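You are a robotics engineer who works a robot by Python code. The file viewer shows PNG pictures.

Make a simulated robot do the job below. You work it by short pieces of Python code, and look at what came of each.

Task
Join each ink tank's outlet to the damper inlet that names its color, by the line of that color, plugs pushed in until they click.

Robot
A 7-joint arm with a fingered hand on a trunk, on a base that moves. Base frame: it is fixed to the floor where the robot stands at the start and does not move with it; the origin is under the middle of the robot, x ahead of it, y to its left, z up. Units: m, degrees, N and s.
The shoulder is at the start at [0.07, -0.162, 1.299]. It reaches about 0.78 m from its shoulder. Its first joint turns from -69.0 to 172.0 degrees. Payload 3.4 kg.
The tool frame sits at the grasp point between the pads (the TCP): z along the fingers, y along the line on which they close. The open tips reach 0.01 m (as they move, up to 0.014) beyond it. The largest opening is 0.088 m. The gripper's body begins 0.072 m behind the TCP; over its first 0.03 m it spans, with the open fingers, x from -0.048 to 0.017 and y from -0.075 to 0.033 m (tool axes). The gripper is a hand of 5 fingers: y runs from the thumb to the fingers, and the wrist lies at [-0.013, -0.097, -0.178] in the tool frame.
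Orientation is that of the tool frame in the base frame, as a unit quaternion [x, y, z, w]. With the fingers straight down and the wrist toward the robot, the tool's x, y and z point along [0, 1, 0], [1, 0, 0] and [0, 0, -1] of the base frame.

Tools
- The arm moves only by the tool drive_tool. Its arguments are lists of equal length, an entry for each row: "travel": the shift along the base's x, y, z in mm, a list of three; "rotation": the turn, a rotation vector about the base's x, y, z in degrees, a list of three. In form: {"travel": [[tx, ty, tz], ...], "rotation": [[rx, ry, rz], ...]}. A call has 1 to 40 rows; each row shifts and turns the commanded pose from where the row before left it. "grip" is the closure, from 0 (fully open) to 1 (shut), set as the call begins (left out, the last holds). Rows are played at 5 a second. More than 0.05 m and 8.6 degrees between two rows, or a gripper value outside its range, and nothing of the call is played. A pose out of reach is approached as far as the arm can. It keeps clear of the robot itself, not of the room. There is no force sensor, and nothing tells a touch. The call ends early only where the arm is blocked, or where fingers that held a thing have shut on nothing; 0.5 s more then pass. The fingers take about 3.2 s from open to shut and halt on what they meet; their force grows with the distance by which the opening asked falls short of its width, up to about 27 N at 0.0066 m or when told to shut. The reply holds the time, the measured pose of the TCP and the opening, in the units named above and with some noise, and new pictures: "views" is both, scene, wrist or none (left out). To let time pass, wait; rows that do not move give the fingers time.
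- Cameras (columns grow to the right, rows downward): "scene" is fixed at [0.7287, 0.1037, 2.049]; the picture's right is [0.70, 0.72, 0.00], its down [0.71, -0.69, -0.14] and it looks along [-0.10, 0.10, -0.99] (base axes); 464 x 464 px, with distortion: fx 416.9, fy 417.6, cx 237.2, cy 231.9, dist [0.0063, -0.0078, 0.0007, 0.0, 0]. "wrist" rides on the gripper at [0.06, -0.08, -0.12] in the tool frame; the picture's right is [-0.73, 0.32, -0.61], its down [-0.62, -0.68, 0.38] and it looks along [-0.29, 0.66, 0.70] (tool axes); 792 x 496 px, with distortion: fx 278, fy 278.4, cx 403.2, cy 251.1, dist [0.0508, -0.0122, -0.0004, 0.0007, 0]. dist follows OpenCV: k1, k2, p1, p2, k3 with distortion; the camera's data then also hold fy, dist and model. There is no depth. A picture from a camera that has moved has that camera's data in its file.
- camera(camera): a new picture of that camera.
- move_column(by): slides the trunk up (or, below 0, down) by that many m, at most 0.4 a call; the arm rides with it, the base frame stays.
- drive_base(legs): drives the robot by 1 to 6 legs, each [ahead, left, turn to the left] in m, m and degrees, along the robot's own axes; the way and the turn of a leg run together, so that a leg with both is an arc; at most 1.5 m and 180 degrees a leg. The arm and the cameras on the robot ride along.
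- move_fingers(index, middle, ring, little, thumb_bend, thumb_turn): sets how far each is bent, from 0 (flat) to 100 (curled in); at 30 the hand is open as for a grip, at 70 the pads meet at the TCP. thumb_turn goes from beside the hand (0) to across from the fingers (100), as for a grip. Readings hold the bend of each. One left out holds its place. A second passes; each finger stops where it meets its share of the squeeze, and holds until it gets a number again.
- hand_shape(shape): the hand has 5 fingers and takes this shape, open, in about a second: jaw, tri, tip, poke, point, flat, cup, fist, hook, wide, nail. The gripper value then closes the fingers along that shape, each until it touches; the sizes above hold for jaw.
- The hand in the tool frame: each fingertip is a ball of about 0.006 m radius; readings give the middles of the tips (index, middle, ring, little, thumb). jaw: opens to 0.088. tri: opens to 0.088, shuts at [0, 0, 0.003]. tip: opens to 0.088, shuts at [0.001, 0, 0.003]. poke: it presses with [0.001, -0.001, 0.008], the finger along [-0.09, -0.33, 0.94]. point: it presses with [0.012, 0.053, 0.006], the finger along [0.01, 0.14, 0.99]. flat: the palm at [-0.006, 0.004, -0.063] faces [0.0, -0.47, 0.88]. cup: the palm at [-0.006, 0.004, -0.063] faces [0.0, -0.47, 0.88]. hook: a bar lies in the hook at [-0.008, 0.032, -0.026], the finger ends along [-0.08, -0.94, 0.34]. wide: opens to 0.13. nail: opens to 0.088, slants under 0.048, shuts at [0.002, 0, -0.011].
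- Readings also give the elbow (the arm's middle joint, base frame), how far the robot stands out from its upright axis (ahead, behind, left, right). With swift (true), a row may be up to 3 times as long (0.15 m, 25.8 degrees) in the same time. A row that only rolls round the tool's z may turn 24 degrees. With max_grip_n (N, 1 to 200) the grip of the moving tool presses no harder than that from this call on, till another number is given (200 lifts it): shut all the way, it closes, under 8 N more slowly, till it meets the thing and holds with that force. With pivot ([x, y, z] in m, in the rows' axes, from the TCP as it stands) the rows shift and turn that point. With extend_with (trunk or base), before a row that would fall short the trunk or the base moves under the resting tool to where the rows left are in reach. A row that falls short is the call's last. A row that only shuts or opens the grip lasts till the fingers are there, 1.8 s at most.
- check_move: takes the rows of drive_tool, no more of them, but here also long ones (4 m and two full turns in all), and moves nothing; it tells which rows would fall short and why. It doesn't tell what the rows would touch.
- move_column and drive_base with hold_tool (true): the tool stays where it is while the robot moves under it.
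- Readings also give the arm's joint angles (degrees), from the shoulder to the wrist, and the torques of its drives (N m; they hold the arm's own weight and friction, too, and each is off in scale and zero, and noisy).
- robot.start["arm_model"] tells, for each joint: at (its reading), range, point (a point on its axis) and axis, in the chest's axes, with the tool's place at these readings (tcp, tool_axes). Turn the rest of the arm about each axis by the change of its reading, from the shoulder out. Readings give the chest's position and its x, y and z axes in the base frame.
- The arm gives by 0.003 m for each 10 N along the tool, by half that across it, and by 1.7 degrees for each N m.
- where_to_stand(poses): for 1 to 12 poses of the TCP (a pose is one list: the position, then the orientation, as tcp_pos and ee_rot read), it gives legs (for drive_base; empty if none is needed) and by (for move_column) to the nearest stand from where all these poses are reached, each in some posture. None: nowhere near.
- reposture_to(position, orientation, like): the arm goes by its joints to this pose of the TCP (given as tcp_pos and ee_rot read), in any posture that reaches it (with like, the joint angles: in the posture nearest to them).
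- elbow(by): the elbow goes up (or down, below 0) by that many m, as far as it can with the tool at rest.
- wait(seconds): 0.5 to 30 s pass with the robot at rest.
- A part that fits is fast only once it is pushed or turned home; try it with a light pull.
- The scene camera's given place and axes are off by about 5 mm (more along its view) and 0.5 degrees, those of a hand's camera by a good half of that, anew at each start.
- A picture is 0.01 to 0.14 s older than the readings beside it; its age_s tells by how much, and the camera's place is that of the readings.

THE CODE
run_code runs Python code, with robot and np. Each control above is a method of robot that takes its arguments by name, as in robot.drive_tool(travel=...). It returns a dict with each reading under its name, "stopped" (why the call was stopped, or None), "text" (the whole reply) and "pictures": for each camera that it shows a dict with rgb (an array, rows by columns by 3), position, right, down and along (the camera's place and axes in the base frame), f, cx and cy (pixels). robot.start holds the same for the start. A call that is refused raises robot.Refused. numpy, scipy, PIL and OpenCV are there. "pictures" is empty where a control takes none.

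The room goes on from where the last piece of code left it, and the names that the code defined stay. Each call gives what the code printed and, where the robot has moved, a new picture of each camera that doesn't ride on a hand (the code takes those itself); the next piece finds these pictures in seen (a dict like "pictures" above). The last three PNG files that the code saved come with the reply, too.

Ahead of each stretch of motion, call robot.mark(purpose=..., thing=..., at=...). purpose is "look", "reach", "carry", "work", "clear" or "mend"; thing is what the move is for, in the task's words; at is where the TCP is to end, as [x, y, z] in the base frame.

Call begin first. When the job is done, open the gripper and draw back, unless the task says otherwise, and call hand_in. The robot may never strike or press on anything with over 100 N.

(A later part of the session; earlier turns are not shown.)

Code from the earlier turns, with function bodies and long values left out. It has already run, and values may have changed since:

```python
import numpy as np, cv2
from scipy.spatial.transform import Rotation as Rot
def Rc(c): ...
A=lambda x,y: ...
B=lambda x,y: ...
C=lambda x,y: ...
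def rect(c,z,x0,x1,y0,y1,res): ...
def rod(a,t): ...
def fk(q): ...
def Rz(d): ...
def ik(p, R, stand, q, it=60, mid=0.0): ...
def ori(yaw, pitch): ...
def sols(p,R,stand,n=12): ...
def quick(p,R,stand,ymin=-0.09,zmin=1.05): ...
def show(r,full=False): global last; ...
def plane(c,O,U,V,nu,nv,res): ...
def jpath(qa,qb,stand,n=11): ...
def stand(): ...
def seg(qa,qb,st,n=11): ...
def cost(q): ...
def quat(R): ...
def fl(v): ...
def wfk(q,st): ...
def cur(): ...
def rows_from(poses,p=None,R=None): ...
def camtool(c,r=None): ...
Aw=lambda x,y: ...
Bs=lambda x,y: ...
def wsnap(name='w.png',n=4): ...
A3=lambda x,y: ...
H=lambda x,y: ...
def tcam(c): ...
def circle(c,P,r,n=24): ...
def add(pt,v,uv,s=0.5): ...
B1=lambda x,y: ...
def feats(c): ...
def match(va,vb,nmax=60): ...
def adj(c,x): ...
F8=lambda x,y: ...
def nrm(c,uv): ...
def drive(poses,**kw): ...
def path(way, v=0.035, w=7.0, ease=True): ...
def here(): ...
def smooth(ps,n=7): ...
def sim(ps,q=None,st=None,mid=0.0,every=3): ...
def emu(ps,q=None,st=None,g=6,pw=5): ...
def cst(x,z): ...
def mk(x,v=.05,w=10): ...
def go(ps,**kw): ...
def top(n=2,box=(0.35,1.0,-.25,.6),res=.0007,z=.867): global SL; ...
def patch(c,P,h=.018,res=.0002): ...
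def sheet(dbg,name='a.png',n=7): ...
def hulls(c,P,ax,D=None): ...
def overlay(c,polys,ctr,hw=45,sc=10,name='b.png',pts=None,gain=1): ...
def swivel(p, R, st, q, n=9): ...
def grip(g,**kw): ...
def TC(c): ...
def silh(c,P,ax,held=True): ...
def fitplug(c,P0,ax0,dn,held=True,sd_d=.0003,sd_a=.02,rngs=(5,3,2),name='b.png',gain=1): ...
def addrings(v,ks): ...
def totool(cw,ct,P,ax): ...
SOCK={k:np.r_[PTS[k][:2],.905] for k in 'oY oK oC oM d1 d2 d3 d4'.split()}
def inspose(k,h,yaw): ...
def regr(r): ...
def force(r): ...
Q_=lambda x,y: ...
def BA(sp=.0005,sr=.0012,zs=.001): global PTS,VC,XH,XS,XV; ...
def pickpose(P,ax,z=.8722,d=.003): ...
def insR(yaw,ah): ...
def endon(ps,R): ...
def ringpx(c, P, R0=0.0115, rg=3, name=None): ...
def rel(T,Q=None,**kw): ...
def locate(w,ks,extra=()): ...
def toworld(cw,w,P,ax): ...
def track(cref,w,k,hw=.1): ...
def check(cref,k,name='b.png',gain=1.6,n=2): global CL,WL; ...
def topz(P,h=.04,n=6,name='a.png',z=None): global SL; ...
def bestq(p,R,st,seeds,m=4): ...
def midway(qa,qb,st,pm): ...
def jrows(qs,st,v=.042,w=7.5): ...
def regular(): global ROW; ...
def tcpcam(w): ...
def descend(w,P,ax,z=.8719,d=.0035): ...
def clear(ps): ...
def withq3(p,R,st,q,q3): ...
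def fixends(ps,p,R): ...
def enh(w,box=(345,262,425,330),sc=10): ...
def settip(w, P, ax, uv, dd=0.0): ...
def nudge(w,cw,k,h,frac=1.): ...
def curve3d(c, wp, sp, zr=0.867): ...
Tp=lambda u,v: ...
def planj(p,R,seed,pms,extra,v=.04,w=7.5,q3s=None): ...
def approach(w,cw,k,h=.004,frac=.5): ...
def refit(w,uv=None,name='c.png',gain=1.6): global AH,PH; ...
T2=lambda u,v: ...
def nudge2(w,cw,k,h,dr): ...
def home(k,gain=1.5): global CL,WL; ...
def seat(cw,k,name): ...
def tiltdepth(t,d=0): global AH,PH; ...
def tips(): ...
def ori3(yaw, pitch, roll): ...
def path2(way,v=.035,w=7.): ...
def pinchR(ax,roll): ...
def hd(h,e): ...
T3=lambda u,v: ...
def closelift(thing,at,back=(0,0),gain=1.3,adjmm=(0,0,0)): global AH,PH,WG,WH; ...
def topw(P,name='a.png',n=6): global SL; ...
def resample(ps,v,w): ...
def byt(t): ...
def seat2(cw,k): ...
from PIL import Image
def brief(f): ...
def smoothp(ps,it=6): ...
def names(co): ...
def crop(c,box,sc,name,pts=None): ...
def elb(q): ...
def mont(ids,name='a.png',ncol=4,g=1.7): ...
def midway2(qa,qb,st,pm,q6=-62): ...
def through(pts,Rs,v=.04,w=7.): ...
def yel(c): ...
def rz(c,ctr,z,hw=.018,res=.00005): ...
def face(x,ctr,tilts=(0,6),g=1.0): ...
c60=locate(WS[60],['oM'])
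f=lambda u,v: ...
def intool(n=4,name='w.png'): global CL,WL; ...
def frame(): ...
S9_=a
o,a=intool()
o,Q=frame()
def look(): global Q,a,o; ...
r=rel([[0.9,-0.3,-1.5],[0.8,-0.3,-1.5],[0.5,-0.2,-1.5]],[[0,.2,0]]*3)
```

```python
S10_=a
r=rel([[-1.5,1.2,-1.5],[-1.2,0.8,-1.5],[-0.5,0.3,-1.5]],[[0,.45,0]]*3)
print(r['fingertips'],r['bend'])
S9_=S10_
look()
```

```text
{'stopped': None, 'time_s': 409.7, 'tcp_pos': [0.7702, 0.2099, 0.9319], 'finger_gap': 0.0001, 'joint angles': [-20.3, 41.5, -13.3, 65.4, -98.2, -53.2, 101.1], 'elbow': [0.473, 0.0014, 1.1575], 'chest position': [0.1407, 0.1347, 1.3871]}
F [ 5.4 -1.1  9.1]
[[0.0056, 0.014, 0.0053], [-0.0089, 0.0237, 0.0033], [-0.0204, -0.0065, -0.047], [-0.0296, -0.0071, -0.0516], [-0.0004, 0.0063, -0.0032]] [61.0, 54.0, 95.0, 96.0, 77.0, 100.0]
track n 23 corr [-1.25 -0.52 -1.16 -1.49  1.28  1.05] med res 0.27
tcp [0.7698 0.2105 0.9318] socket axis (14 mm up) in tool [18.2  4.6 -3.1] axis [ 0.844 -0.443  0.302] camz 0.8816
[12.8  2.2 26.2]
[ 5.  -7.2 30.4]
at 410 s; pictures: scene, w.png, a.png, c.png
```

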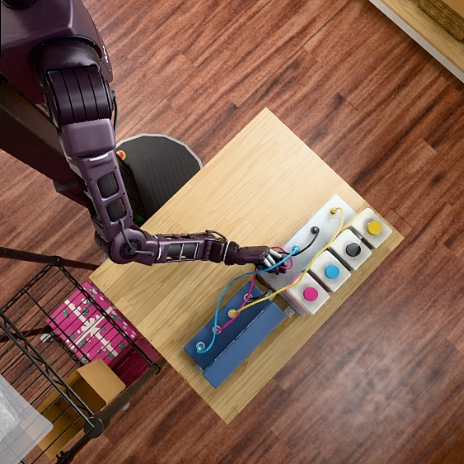

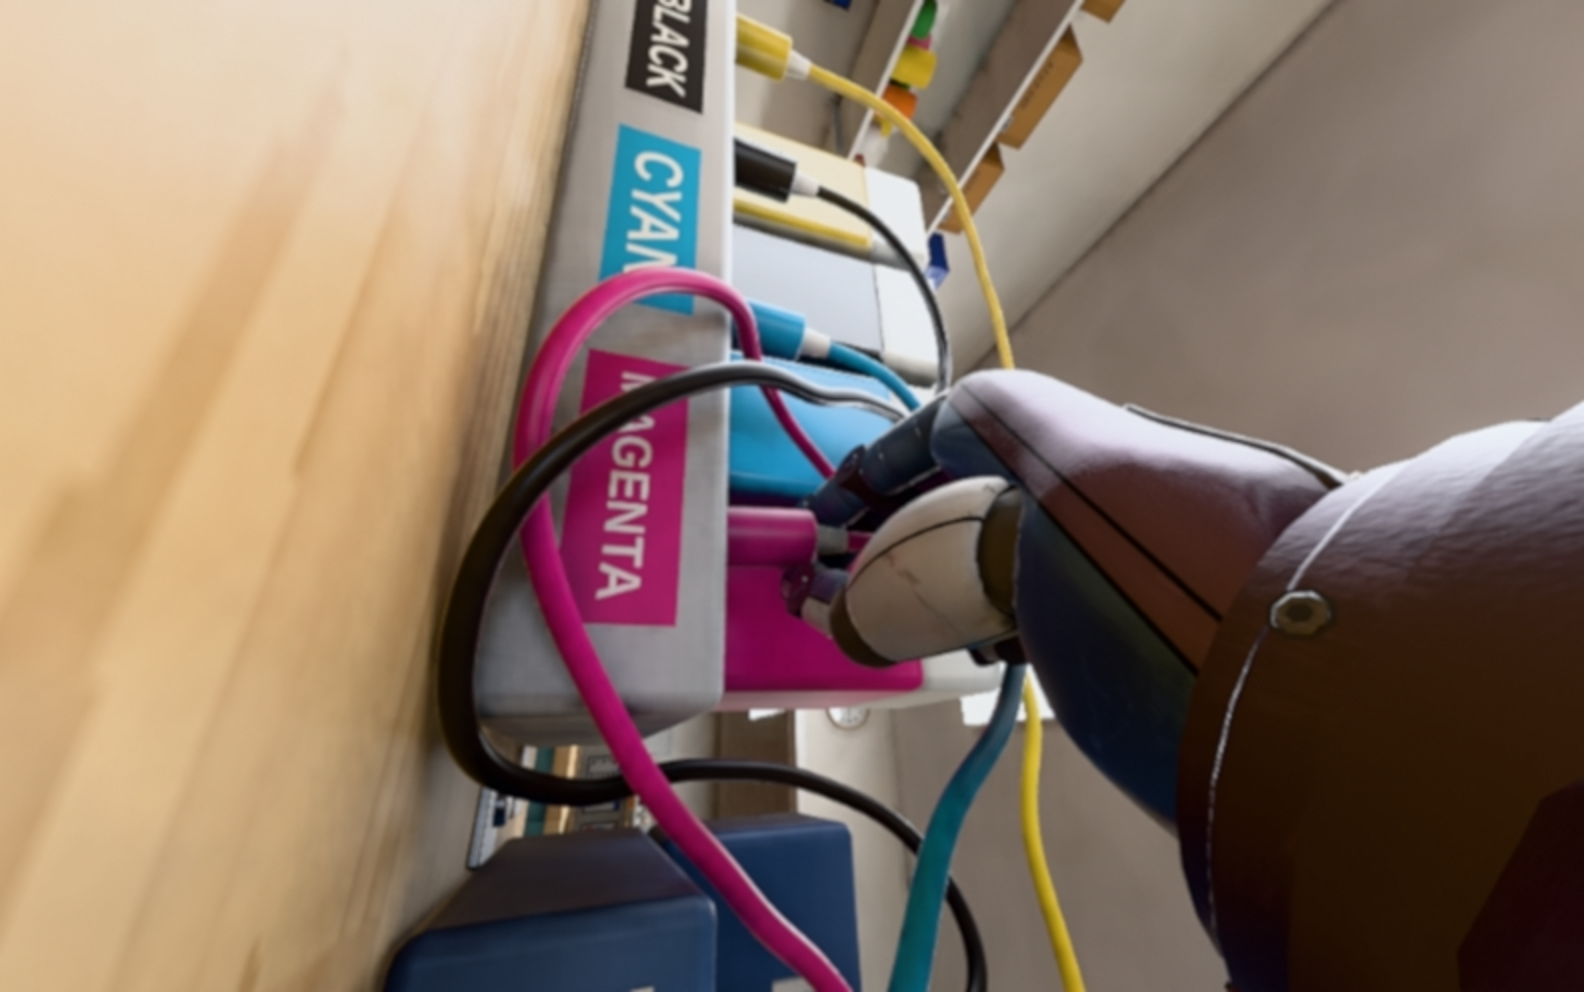

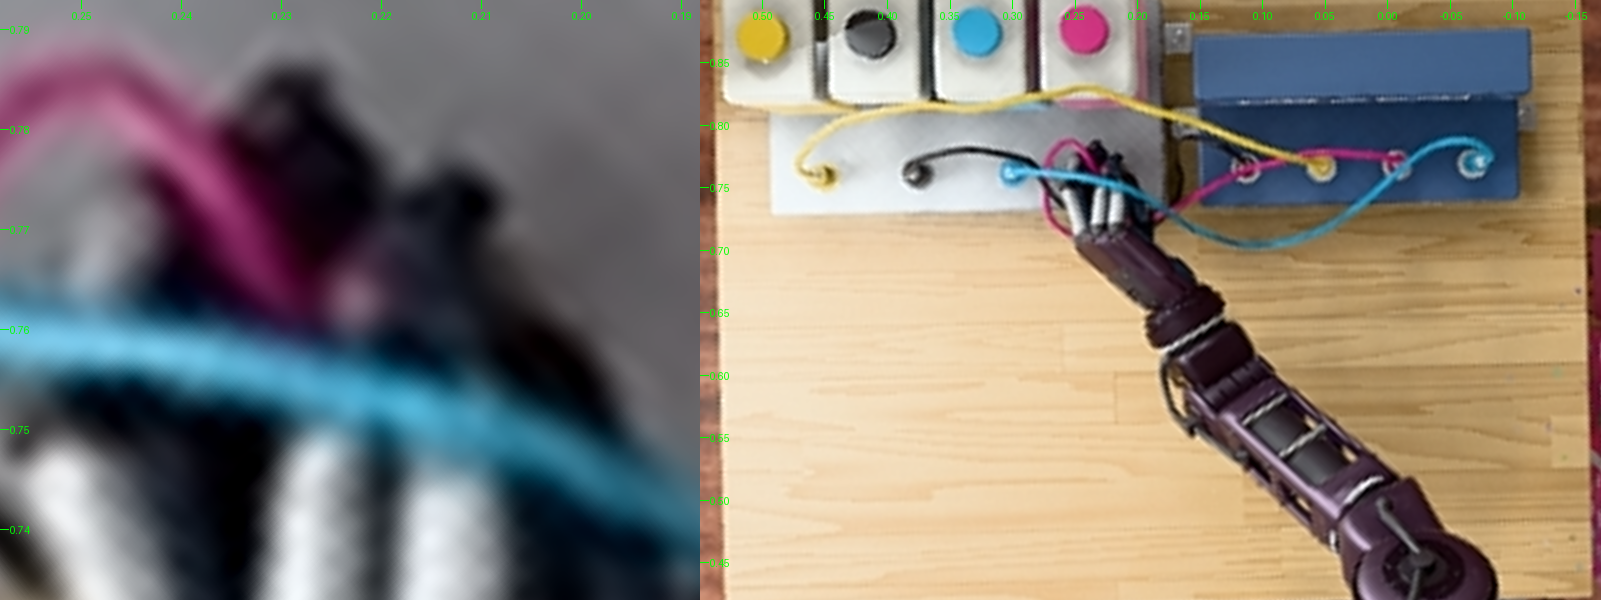

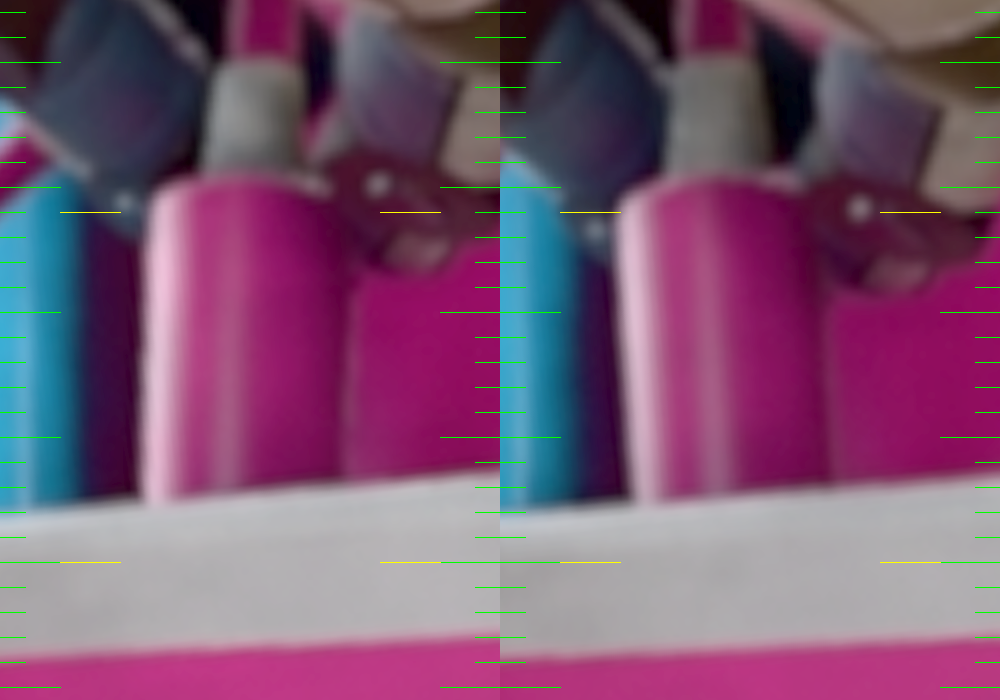

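```python
Rt=ori(82,-77); print(np.round(Rt if isinstance(Rt,np.ndarray) else Rt.as_matrix(),3))
print(cur())
```

```text
[[-0.223  0.139  0.965]
 [ 0.031  0.99  -0.136]
 [-0.974  0.    -0.225]]
(array([0.7702, 0.2099, 0.9319]), array([[-0.2521,  0.162 ,  0.9541],
       [ 0.4711,  0.8817, -0.0252],
       [-0.8453,  0.4431, -0.2986]]))
at 410 s; pictures: none, as the robot has not moved
```

```python
robot.mark(purpose='reach',thing='magenta plug at the tank outlet (for a checking pull)',at=[0.7616,0.2232,0.922])
Rn=cur()[1]; rv=np.degrees(Rot.from_matrix(ori(82,-77)@Rn.T).as_rotvec()); print(rv)
T=[[0,0,2.5],[0,2,.5],[-1,3,0],[-1.5,2.5,-1.5],[-1.3,1.5,-2.5],[-.8,.8,-2.7],[-.4,.5,-2.3]]
fr=[0,0,.1,.22,.26,.26,.16]
r=rel(T,[rv*f for f in fr],grip=.68)
print(r['fingertips'],r.get('shape'))
look()
```

```text
[-26.9482  -2.0563   0.8824]
{'stopped': None, 'time_s': 411.5, 'tcp_pos': [0.7629, 0.2207, 0.9224], 'finger_gap': 0.0291, 'joint angles': [-22.7, 41.0, -8.6, 75.5, -81.8, -39.9, 57.9], 'elbow': [0.4671, -0.0105, 1.1613], 'chest position': [0.1408, 0.1351, 1.387]}
F [-1.2 -0.5  0.6]
[[0.0064, 0.0202, 0.0024], [-0.0075, 0.0196, 0.0037], [-0.0204, -0.0065, -0.047], [-0.0301, -0.007, -0.0524], [-0.0004, -0.0204, 0.0031]] tri
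track n 23 corr [-0.28 -1.15 -0.71 -1.44  0.19  0.41] med res 0.07
tcp [0.7623 0.2211 0.9229] socket axis (14 mm up) in tool [3.2 2.2 1.2] axis [0.972 0.01  0.234] camz 0.8945
[ 2.9 17.7 10.4]
[ -0.4 -22.7  17.3]
at 412 s; pictures: scene, w.png, a.png, c.png
```

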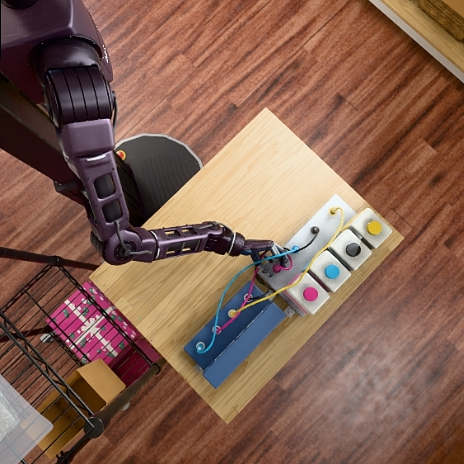

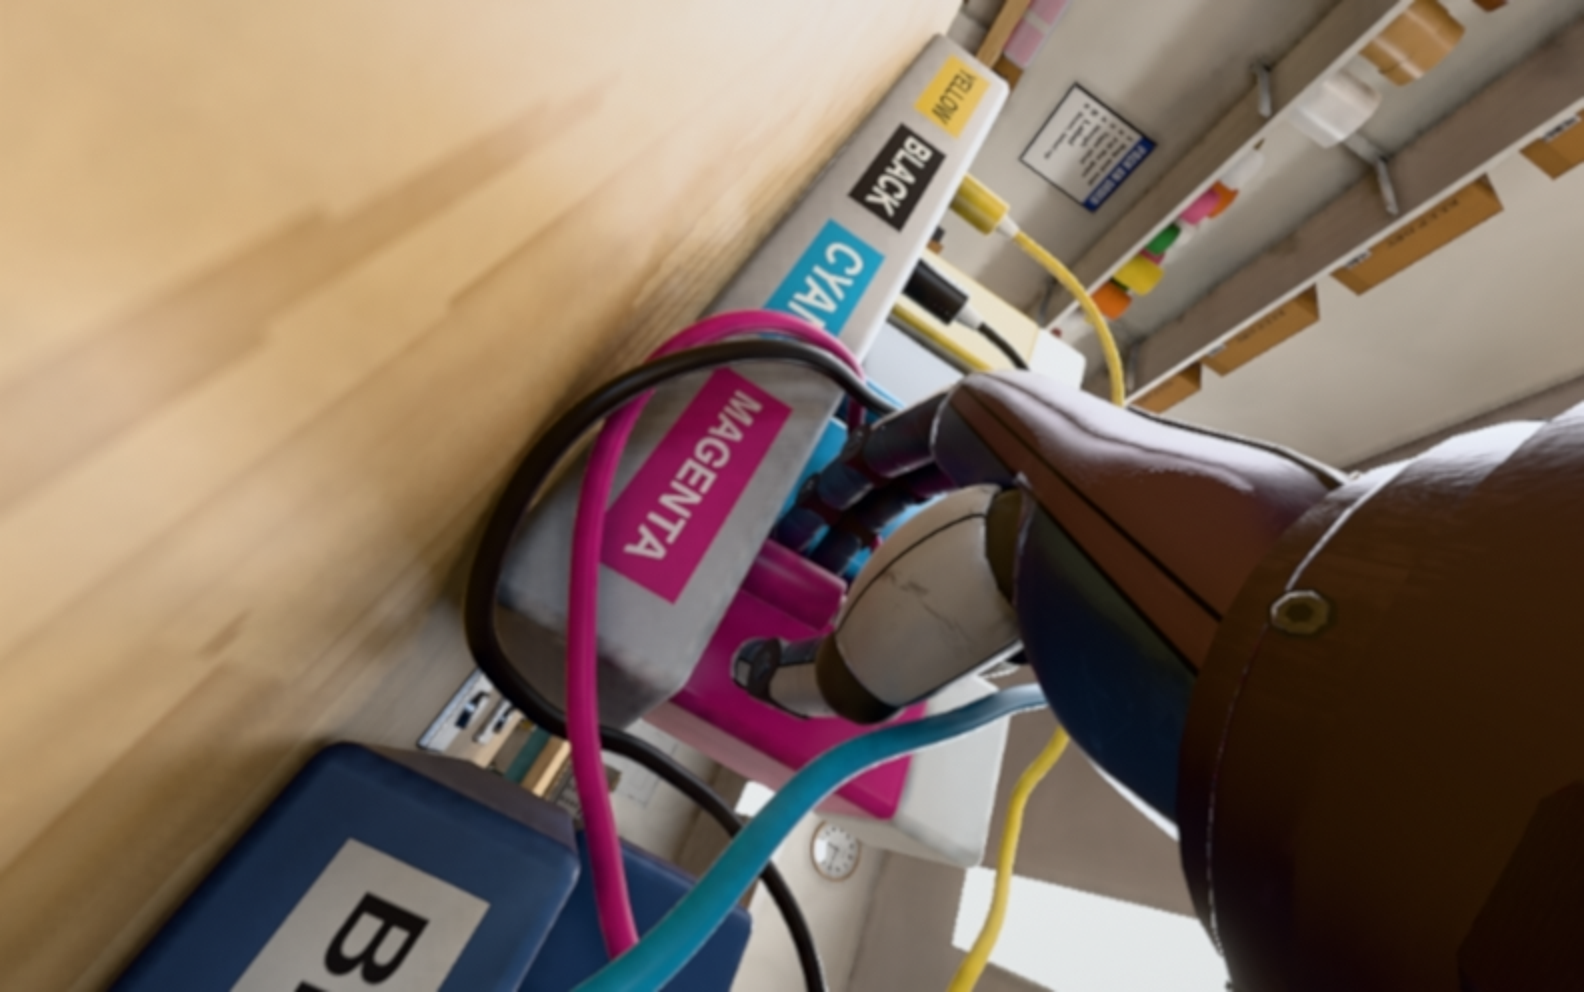

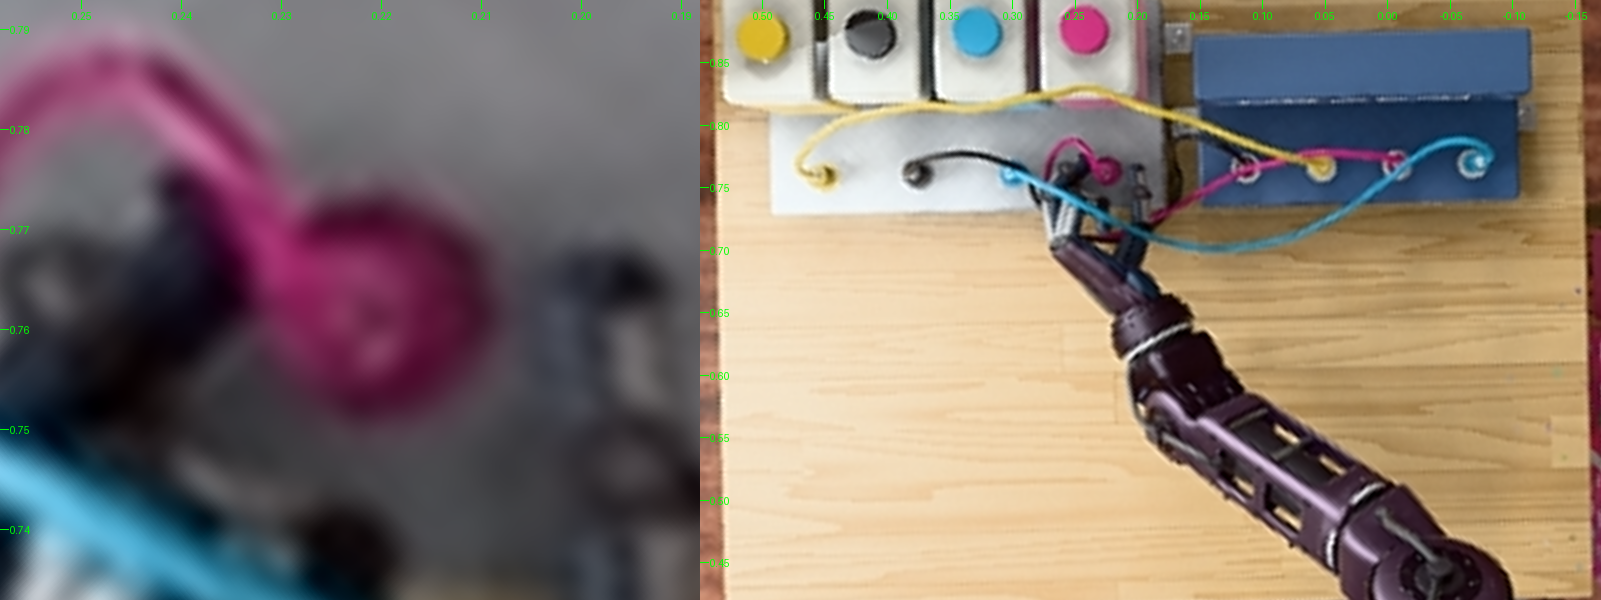

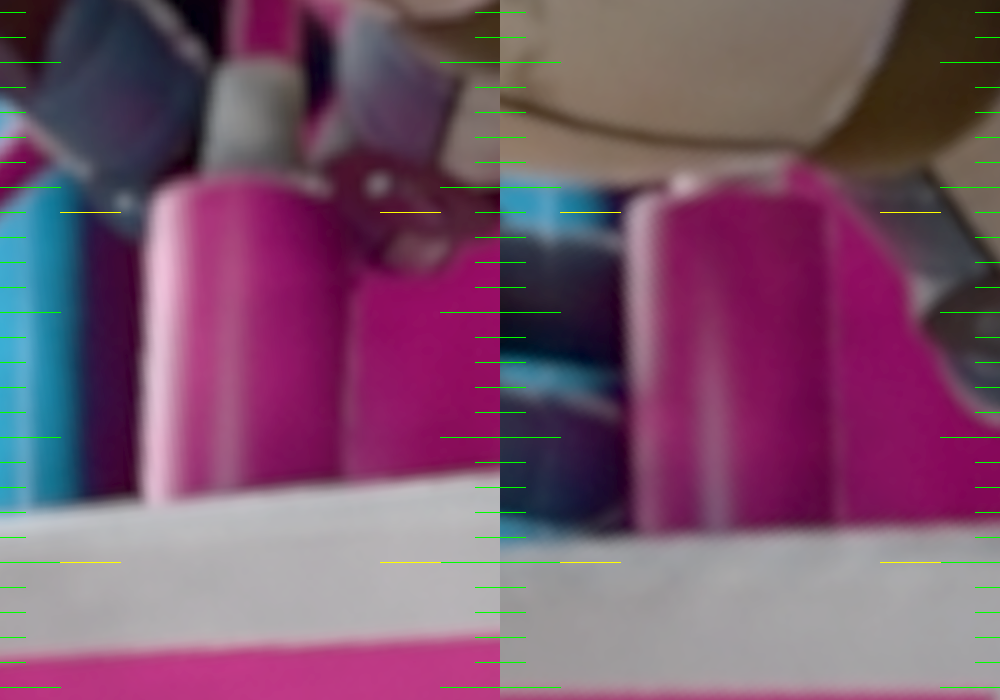

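```python
S11_=a;S9_=a
robot.mark(purpose='work',thing='magenta plug at the tank outlet (checking pull)',at=[0.7615,0.223,0.925])
r=rel([[-.7,2,-1.5],[0,0,0],[0,0,0],[0,0,0],[0,0,0]],grip=1,max_grip_n=15)
print(r['fingertips'],r.get('shape'))
look()
```

```text
{'stopped': None, 'time_s': 413.0, 'tcp_pos': [0.7621, 0.2224, 0.9217], 'finger_gap': 0.0085, 'joint angles': [-22.2, 40.8, -8.9, 75.1, -82.1, -39.9, 58.1], 'elbow': [0.4694, -0.0061, 1.1573], 'chest position': [0.1412, 0.135, 1.387]}
F [ 0.7 -0.7  0.8]
[[0.0068, 0.0109, 0.0039], [-0.0074, 0.0103, 0.0022], [-0.0208, -0.0063, -0.0505], [-0.0298, -0.0069, -0.055], [0.0004, -0.0109, 0.0015]] tri
track n 26 corr [ 0.48 -0.58  0.52  0.48  0.41  0.42] med res 0.09
tcp [0.7619 0.223  0.9218] socket axis (14 mm up) in tool [2.  0.3 1.5] axis [0.972 0.007 0.234] camz 0.8932
[ 2.6 10.3  8.7]
[ -1.2 -11.2  15.7]
at 413 s; pictures: scene, w.png, a.png, c.png
```

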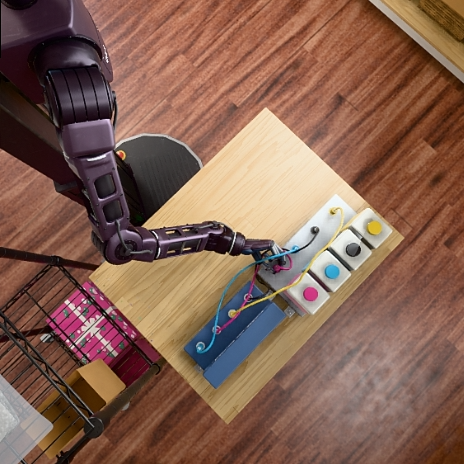

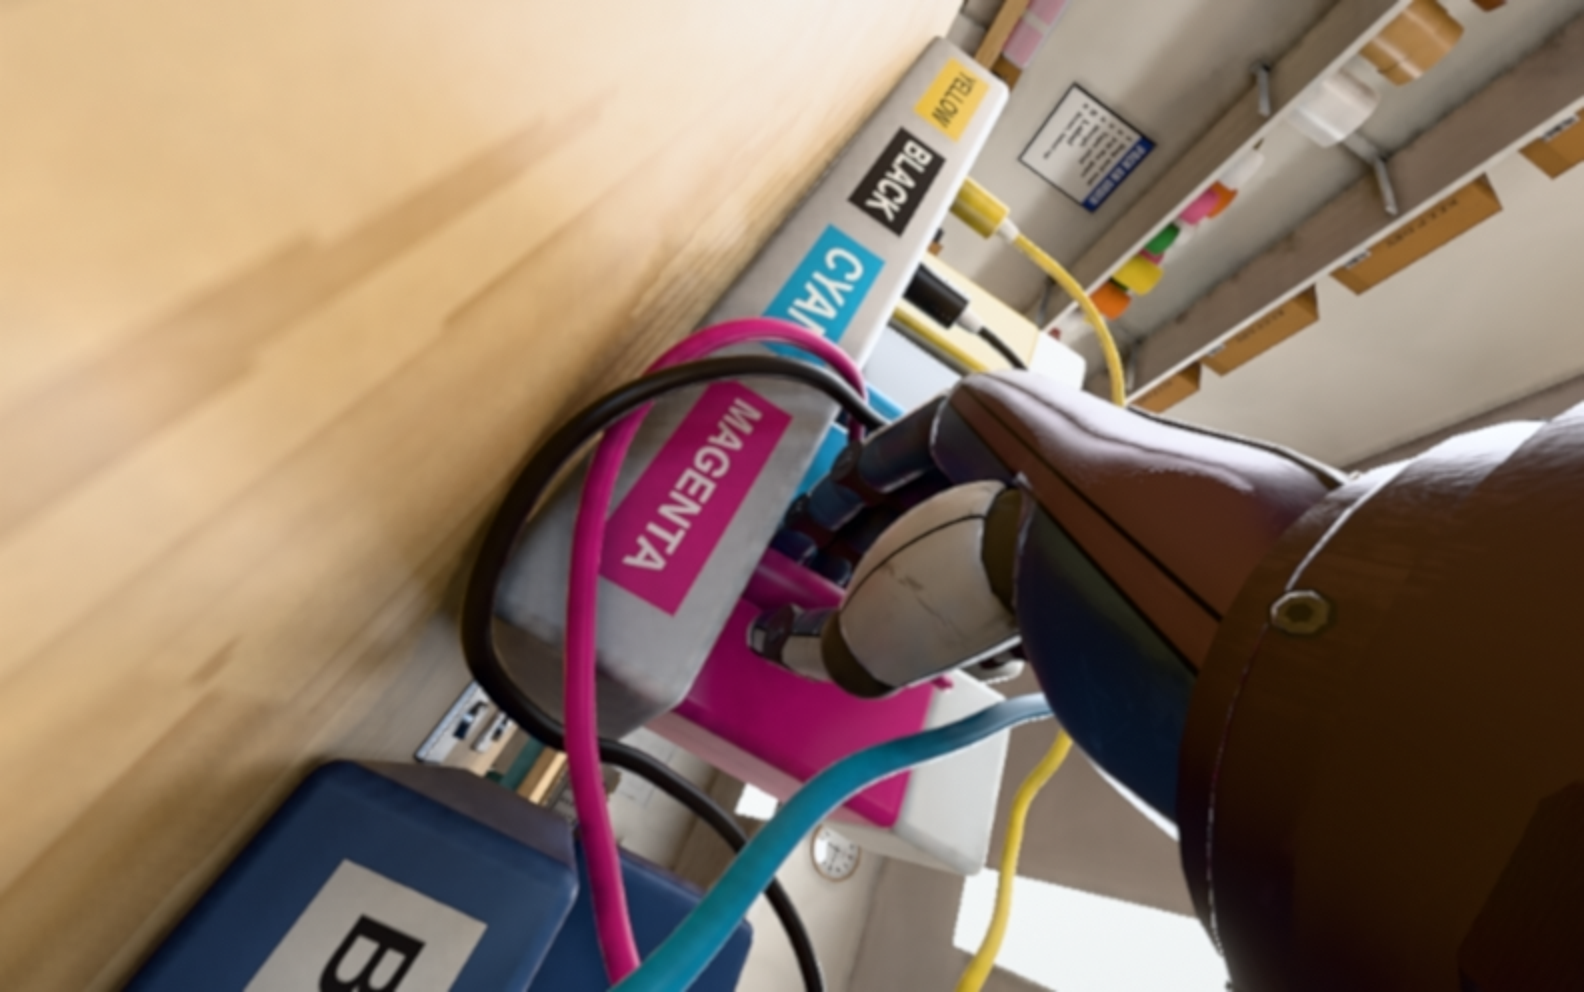

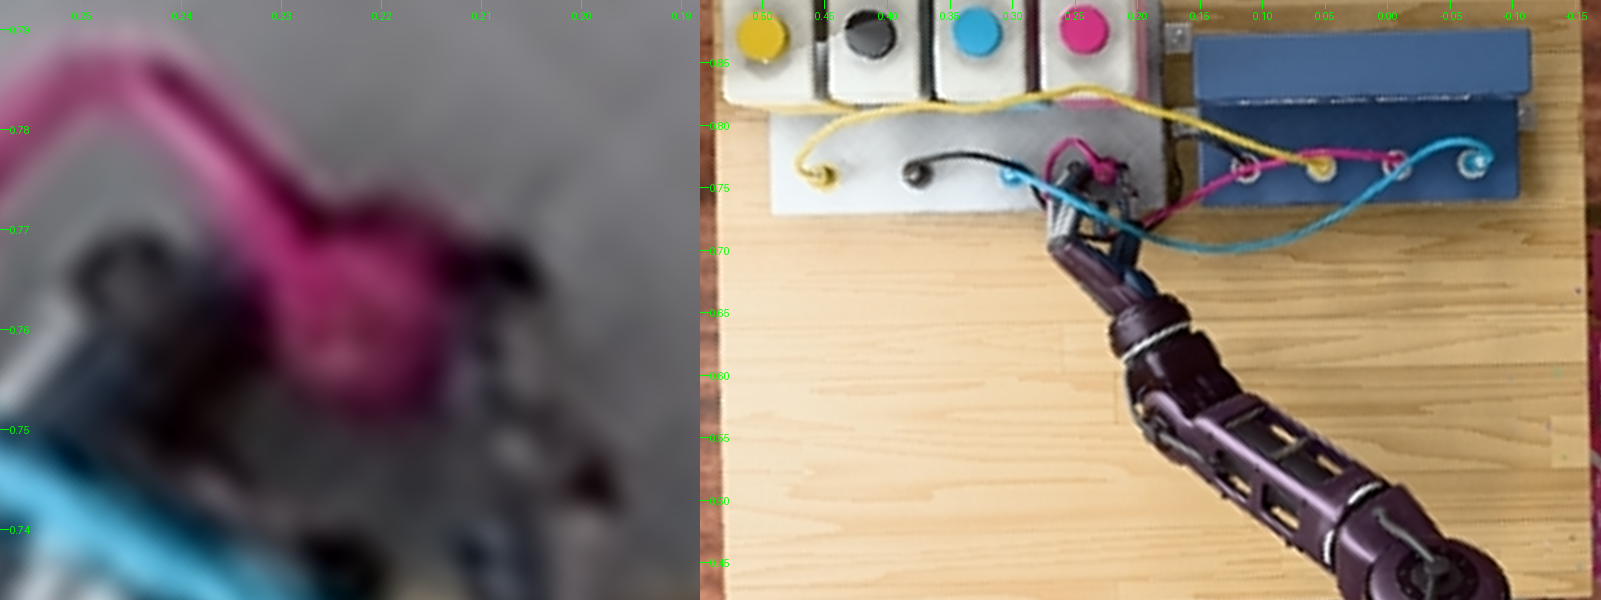

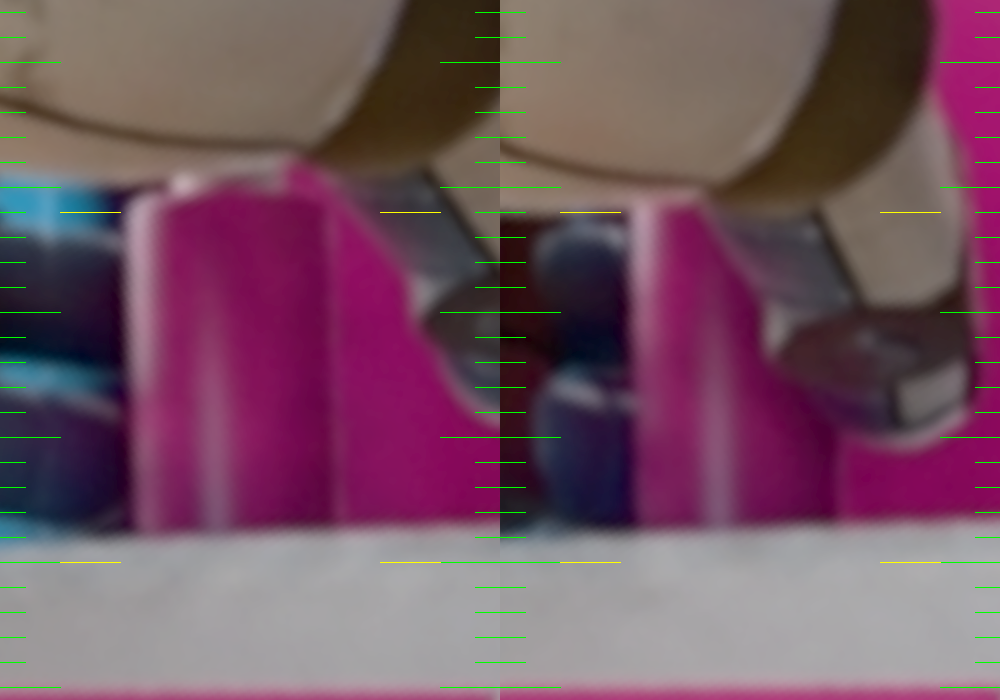

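```python
r=rel([[-.2,0,2],[-.3,0,2.2]])
print(r['fingertips'],r.get('shape'))
look()
```

```text
{'stopped': None, 'time_s': 414.0, 'tcp_pos': [0.7617, 0.221, 0.9228], 'finger_gap': 0.0079, 'joint angles': [-22.9, 40.9, -8.4, 76.4, -81.1, -39.9, 56.8], 'elbow': [0.4708, -0.0063, 1.1574], 'chest position': [0.145, 0.1345, 1.3873]}
F [ 2.4 -2.  -5.7]
[[0.0073, 0.0112, 0.0039], [-0.0059, 0.0106, 0.0034], [-0.021, -0.0041, -0.0553], [-0.0313, -0.005, -0.0594], [0.0011, -0.0113, 0.0029]] tri
track n 24 corr [-1.05 -0.55 -0.44 -1.02  0.28 -0.02] med res 0.09
tcp [0.7619 0.2228 0.9234] socket axis (14 mm up) in tool [3.6 0.5 1.9] axis [0.972 0.012 0.236] camz 0.8953
[ 2.5 10.4  9.8]
[ -0.1 -11.9  16.3]
at 414 s; pictures: scene, w.png, a.png, c.png
```

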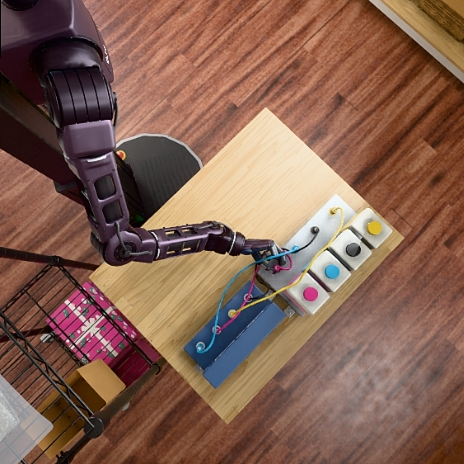

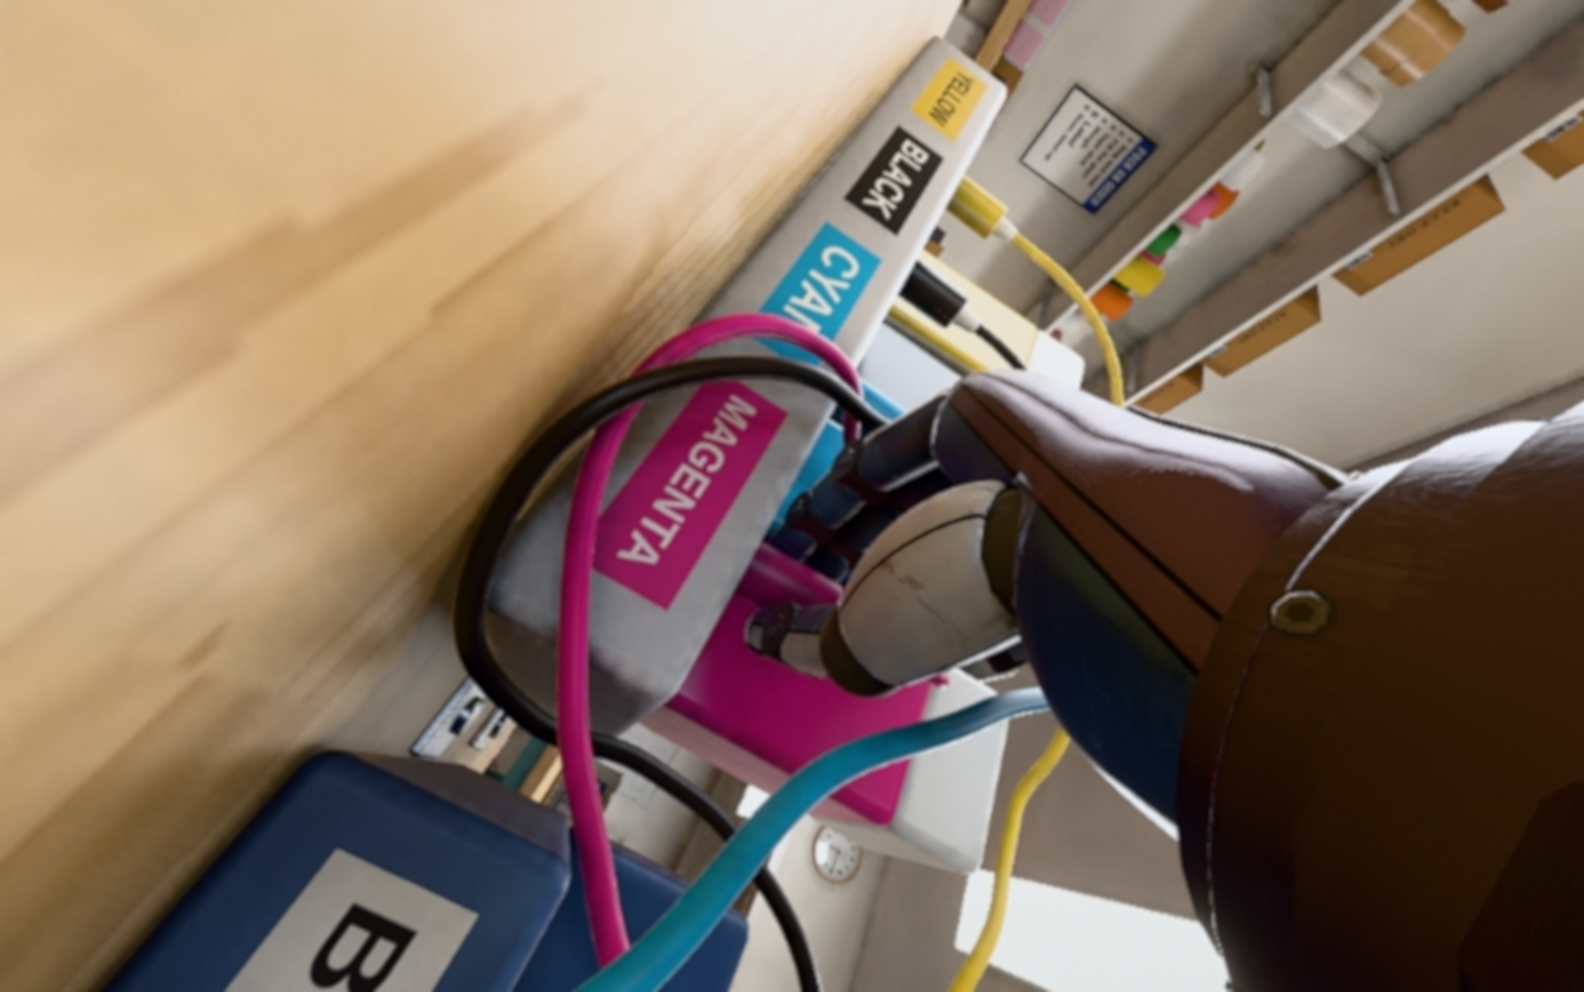

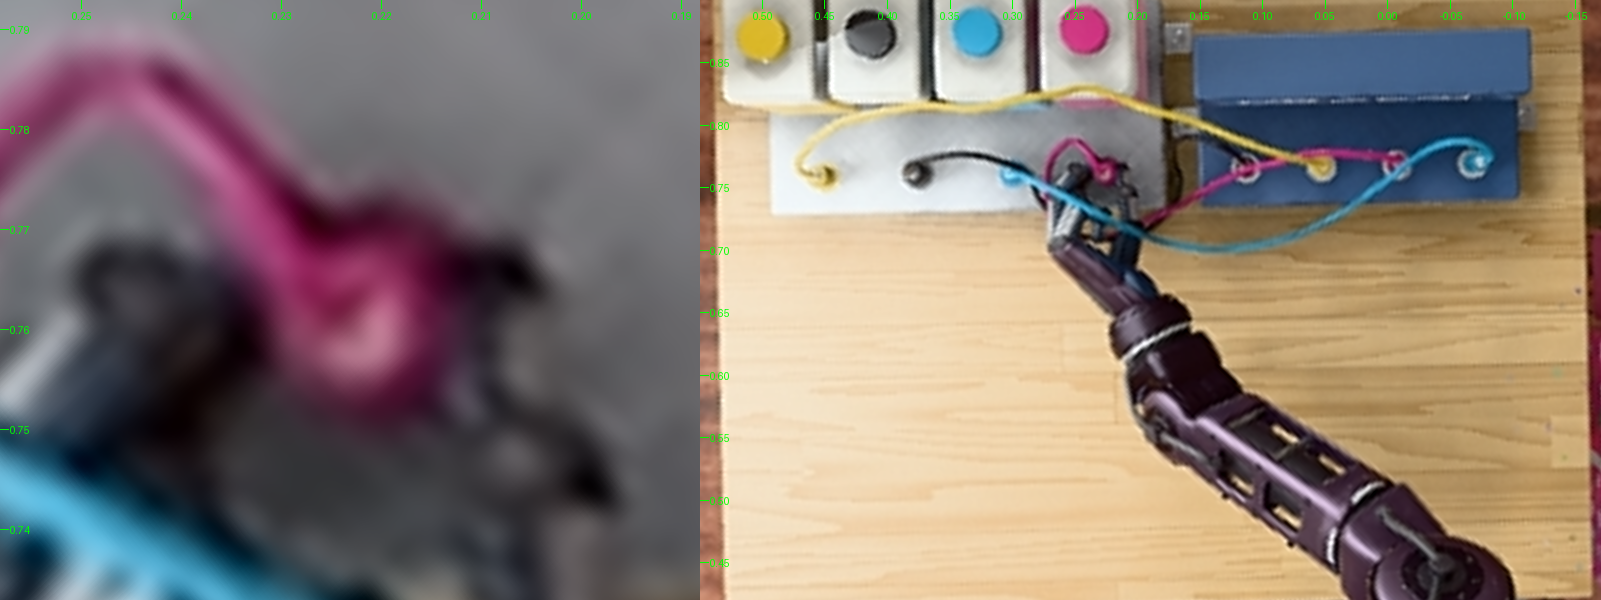

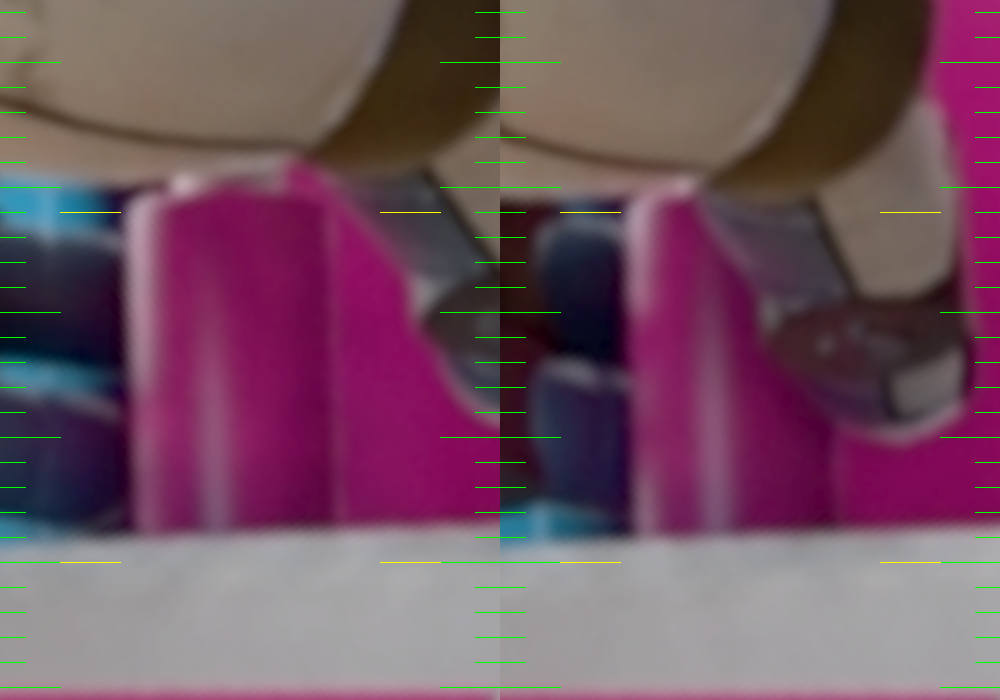

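```python
robot.mark(purpose='clear',thing='magenta plug at the tank outlet',at=[0.70,0.223,0.925])
r=rel([[.4,0,-3.6]])
r=rel([[0,0,0],[0,0,0],[0,0,0],[-4,0,0],[-8,0,.5],[-10,0,.5],[-10,0,.5],[-10,0,.5],[-10,0,.5],[-8,0,.5]],grip=.70)
w=wsnap('w.png',3); topw(SOCK['oM'])
```

```text
{'stopped': None, 'time_s': 414.5, 'tcp_pos': [0.7621, 0.2211, 0.9222], 'finger_gap': 0.0079, 'joint angles': [-22.4, 40.8, -8.7, 75.4, -82.0, -40.1, 57.8], 'elbow': [0.4704, -0.0078, 1.1601], 'chest position': [0.1428, 0.1346, 1.3875]}
F [ 3.7 -1.3  0.2]
{'stopped': None, 'time_s': 417.5, 'tcp_pos': [0.7003, 0.2227, 0.9255], 'finger_gap': 0.0276, 'joint angles': [-29.0, 36.4, -8.1, 86.7, -79.8, -45.2, 48.8], 'elbow': [0.4409, -0.0313, 1.1525], 'chest position': [0.143, 0.1348, 1.3868]}
F [-1.6 -0.4  0.7]
at 418 s; pictures: scene, w.png, a.png
```

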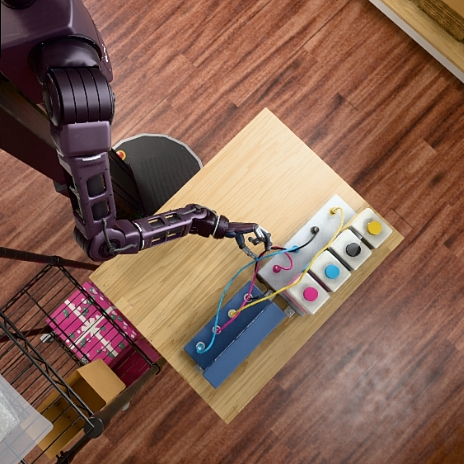

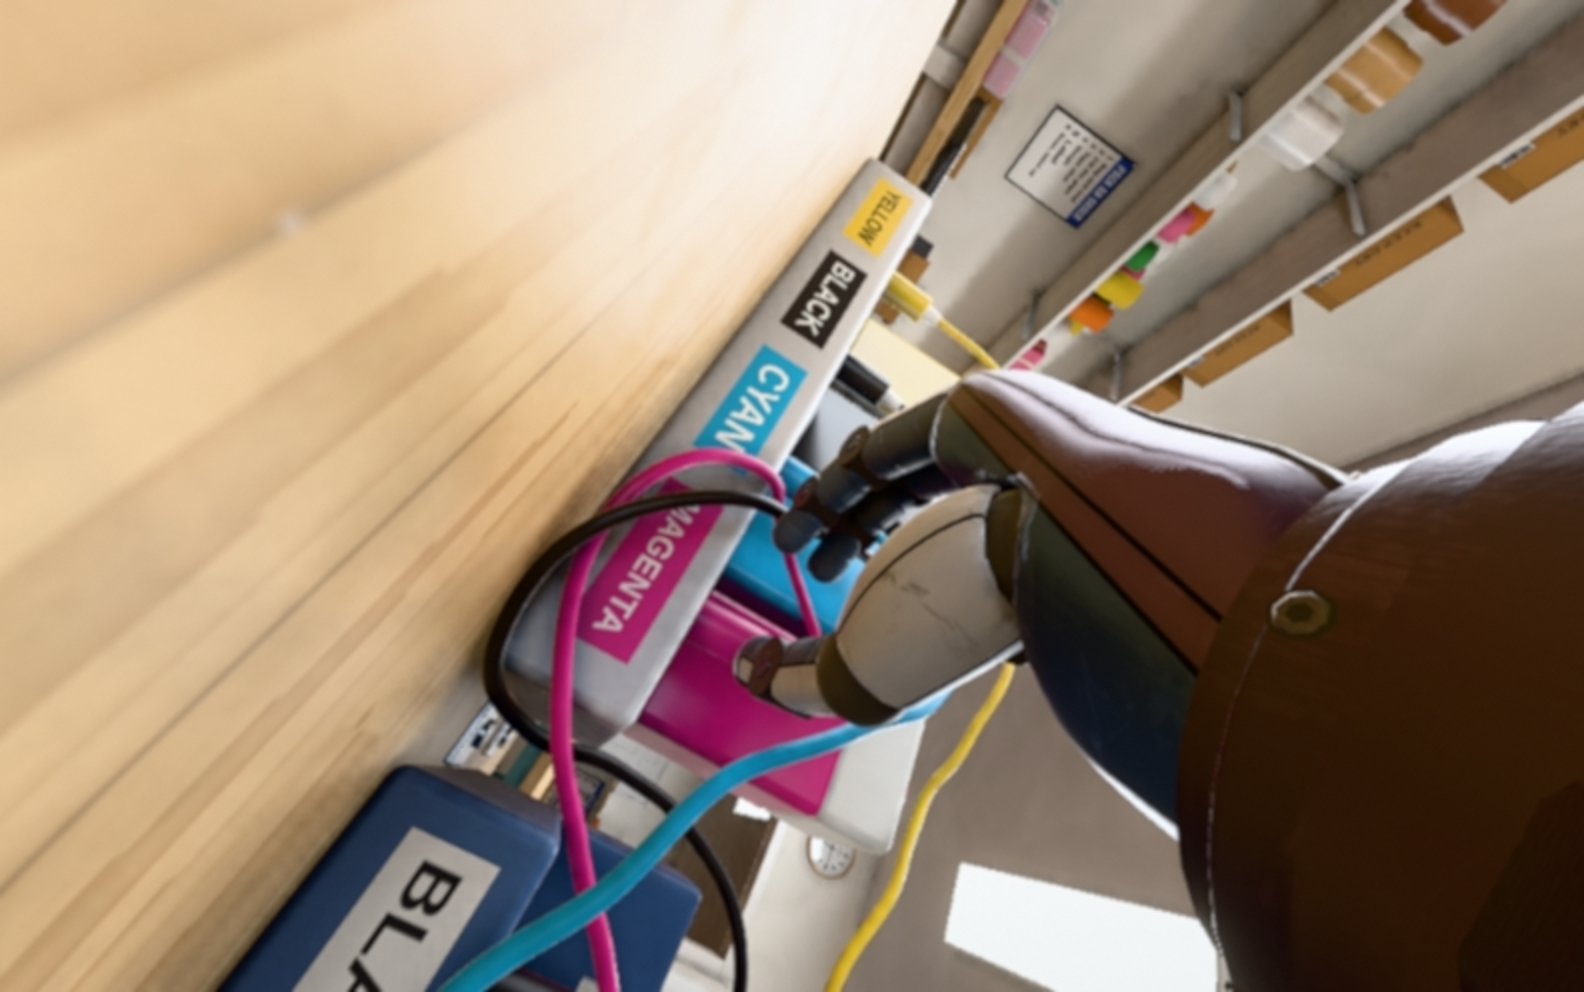

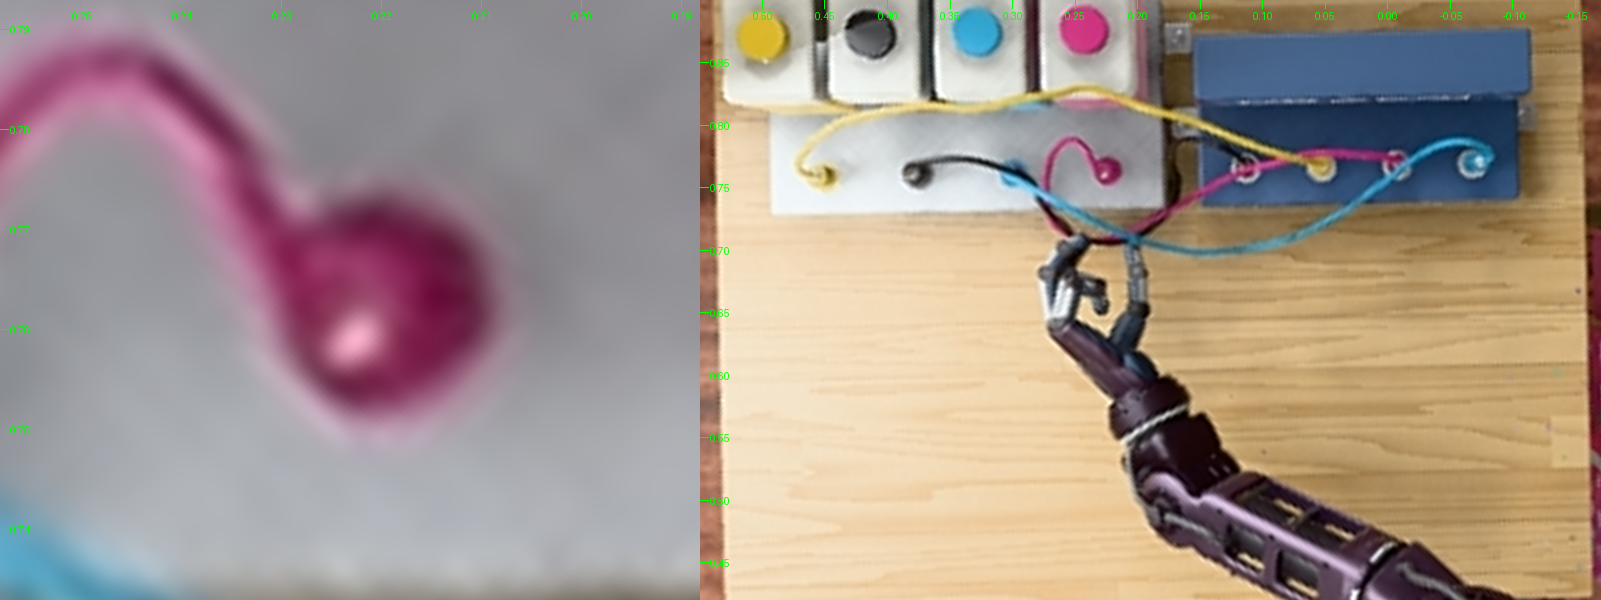

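```python
robot.mark(purpose='clear',thing='the lines and plugs',at=[0.65,0.243,0.943])
h=here()
r=go(path([h,(0.675,0.228,0.930,81,-77),(0.65,0.243,0.943,80,-77)],.015),grip=.3)
w=wsnap('w.png',6)
ims=[]
for kk in ('oM','oC','oK','oY'):
    try:
        cw=track(c60,w,'oM')
        ims.append(np.array(seat(cw,kk,None)))
    except Exception as e: print(kk,e)
a=np.hstack(ims).astype(float);Image.fromarray((255*(a/255)**.7).astype(np.uint8)).save('c.png')
```

```text
{'stopped': None, 'time_s': 419.2, 'tcp_pos': [0.6502, 0.2441, 0.9428], 'finger_gap': 0.0597, 'joint angles': [-30.8, 30.6, -8.6, 97.2, -76.8, -50.3, 36.4], 'elbow': [0.4091, -0.0337, 1.1406], 'chest position': [0.143, 0.1349, 1.3868]}
track n 20 corr [-0.3   0.16 -0.33  0.15  0.23 -0.16] med res 0.14
track n 20 corr [-0.3   0.16 -0.33  0.15  0.23 -0.16] med res 0.14
track n 20 corr [-0.3   0.16 -0.33  0.15  0.23 -0.16] med res 0.14
track n 20 corr [-0.3   0.16 -0.33  0.15  0.23 -0.16] med res 0.14
at 419 s; pictures: scene, w.png, c.png
```

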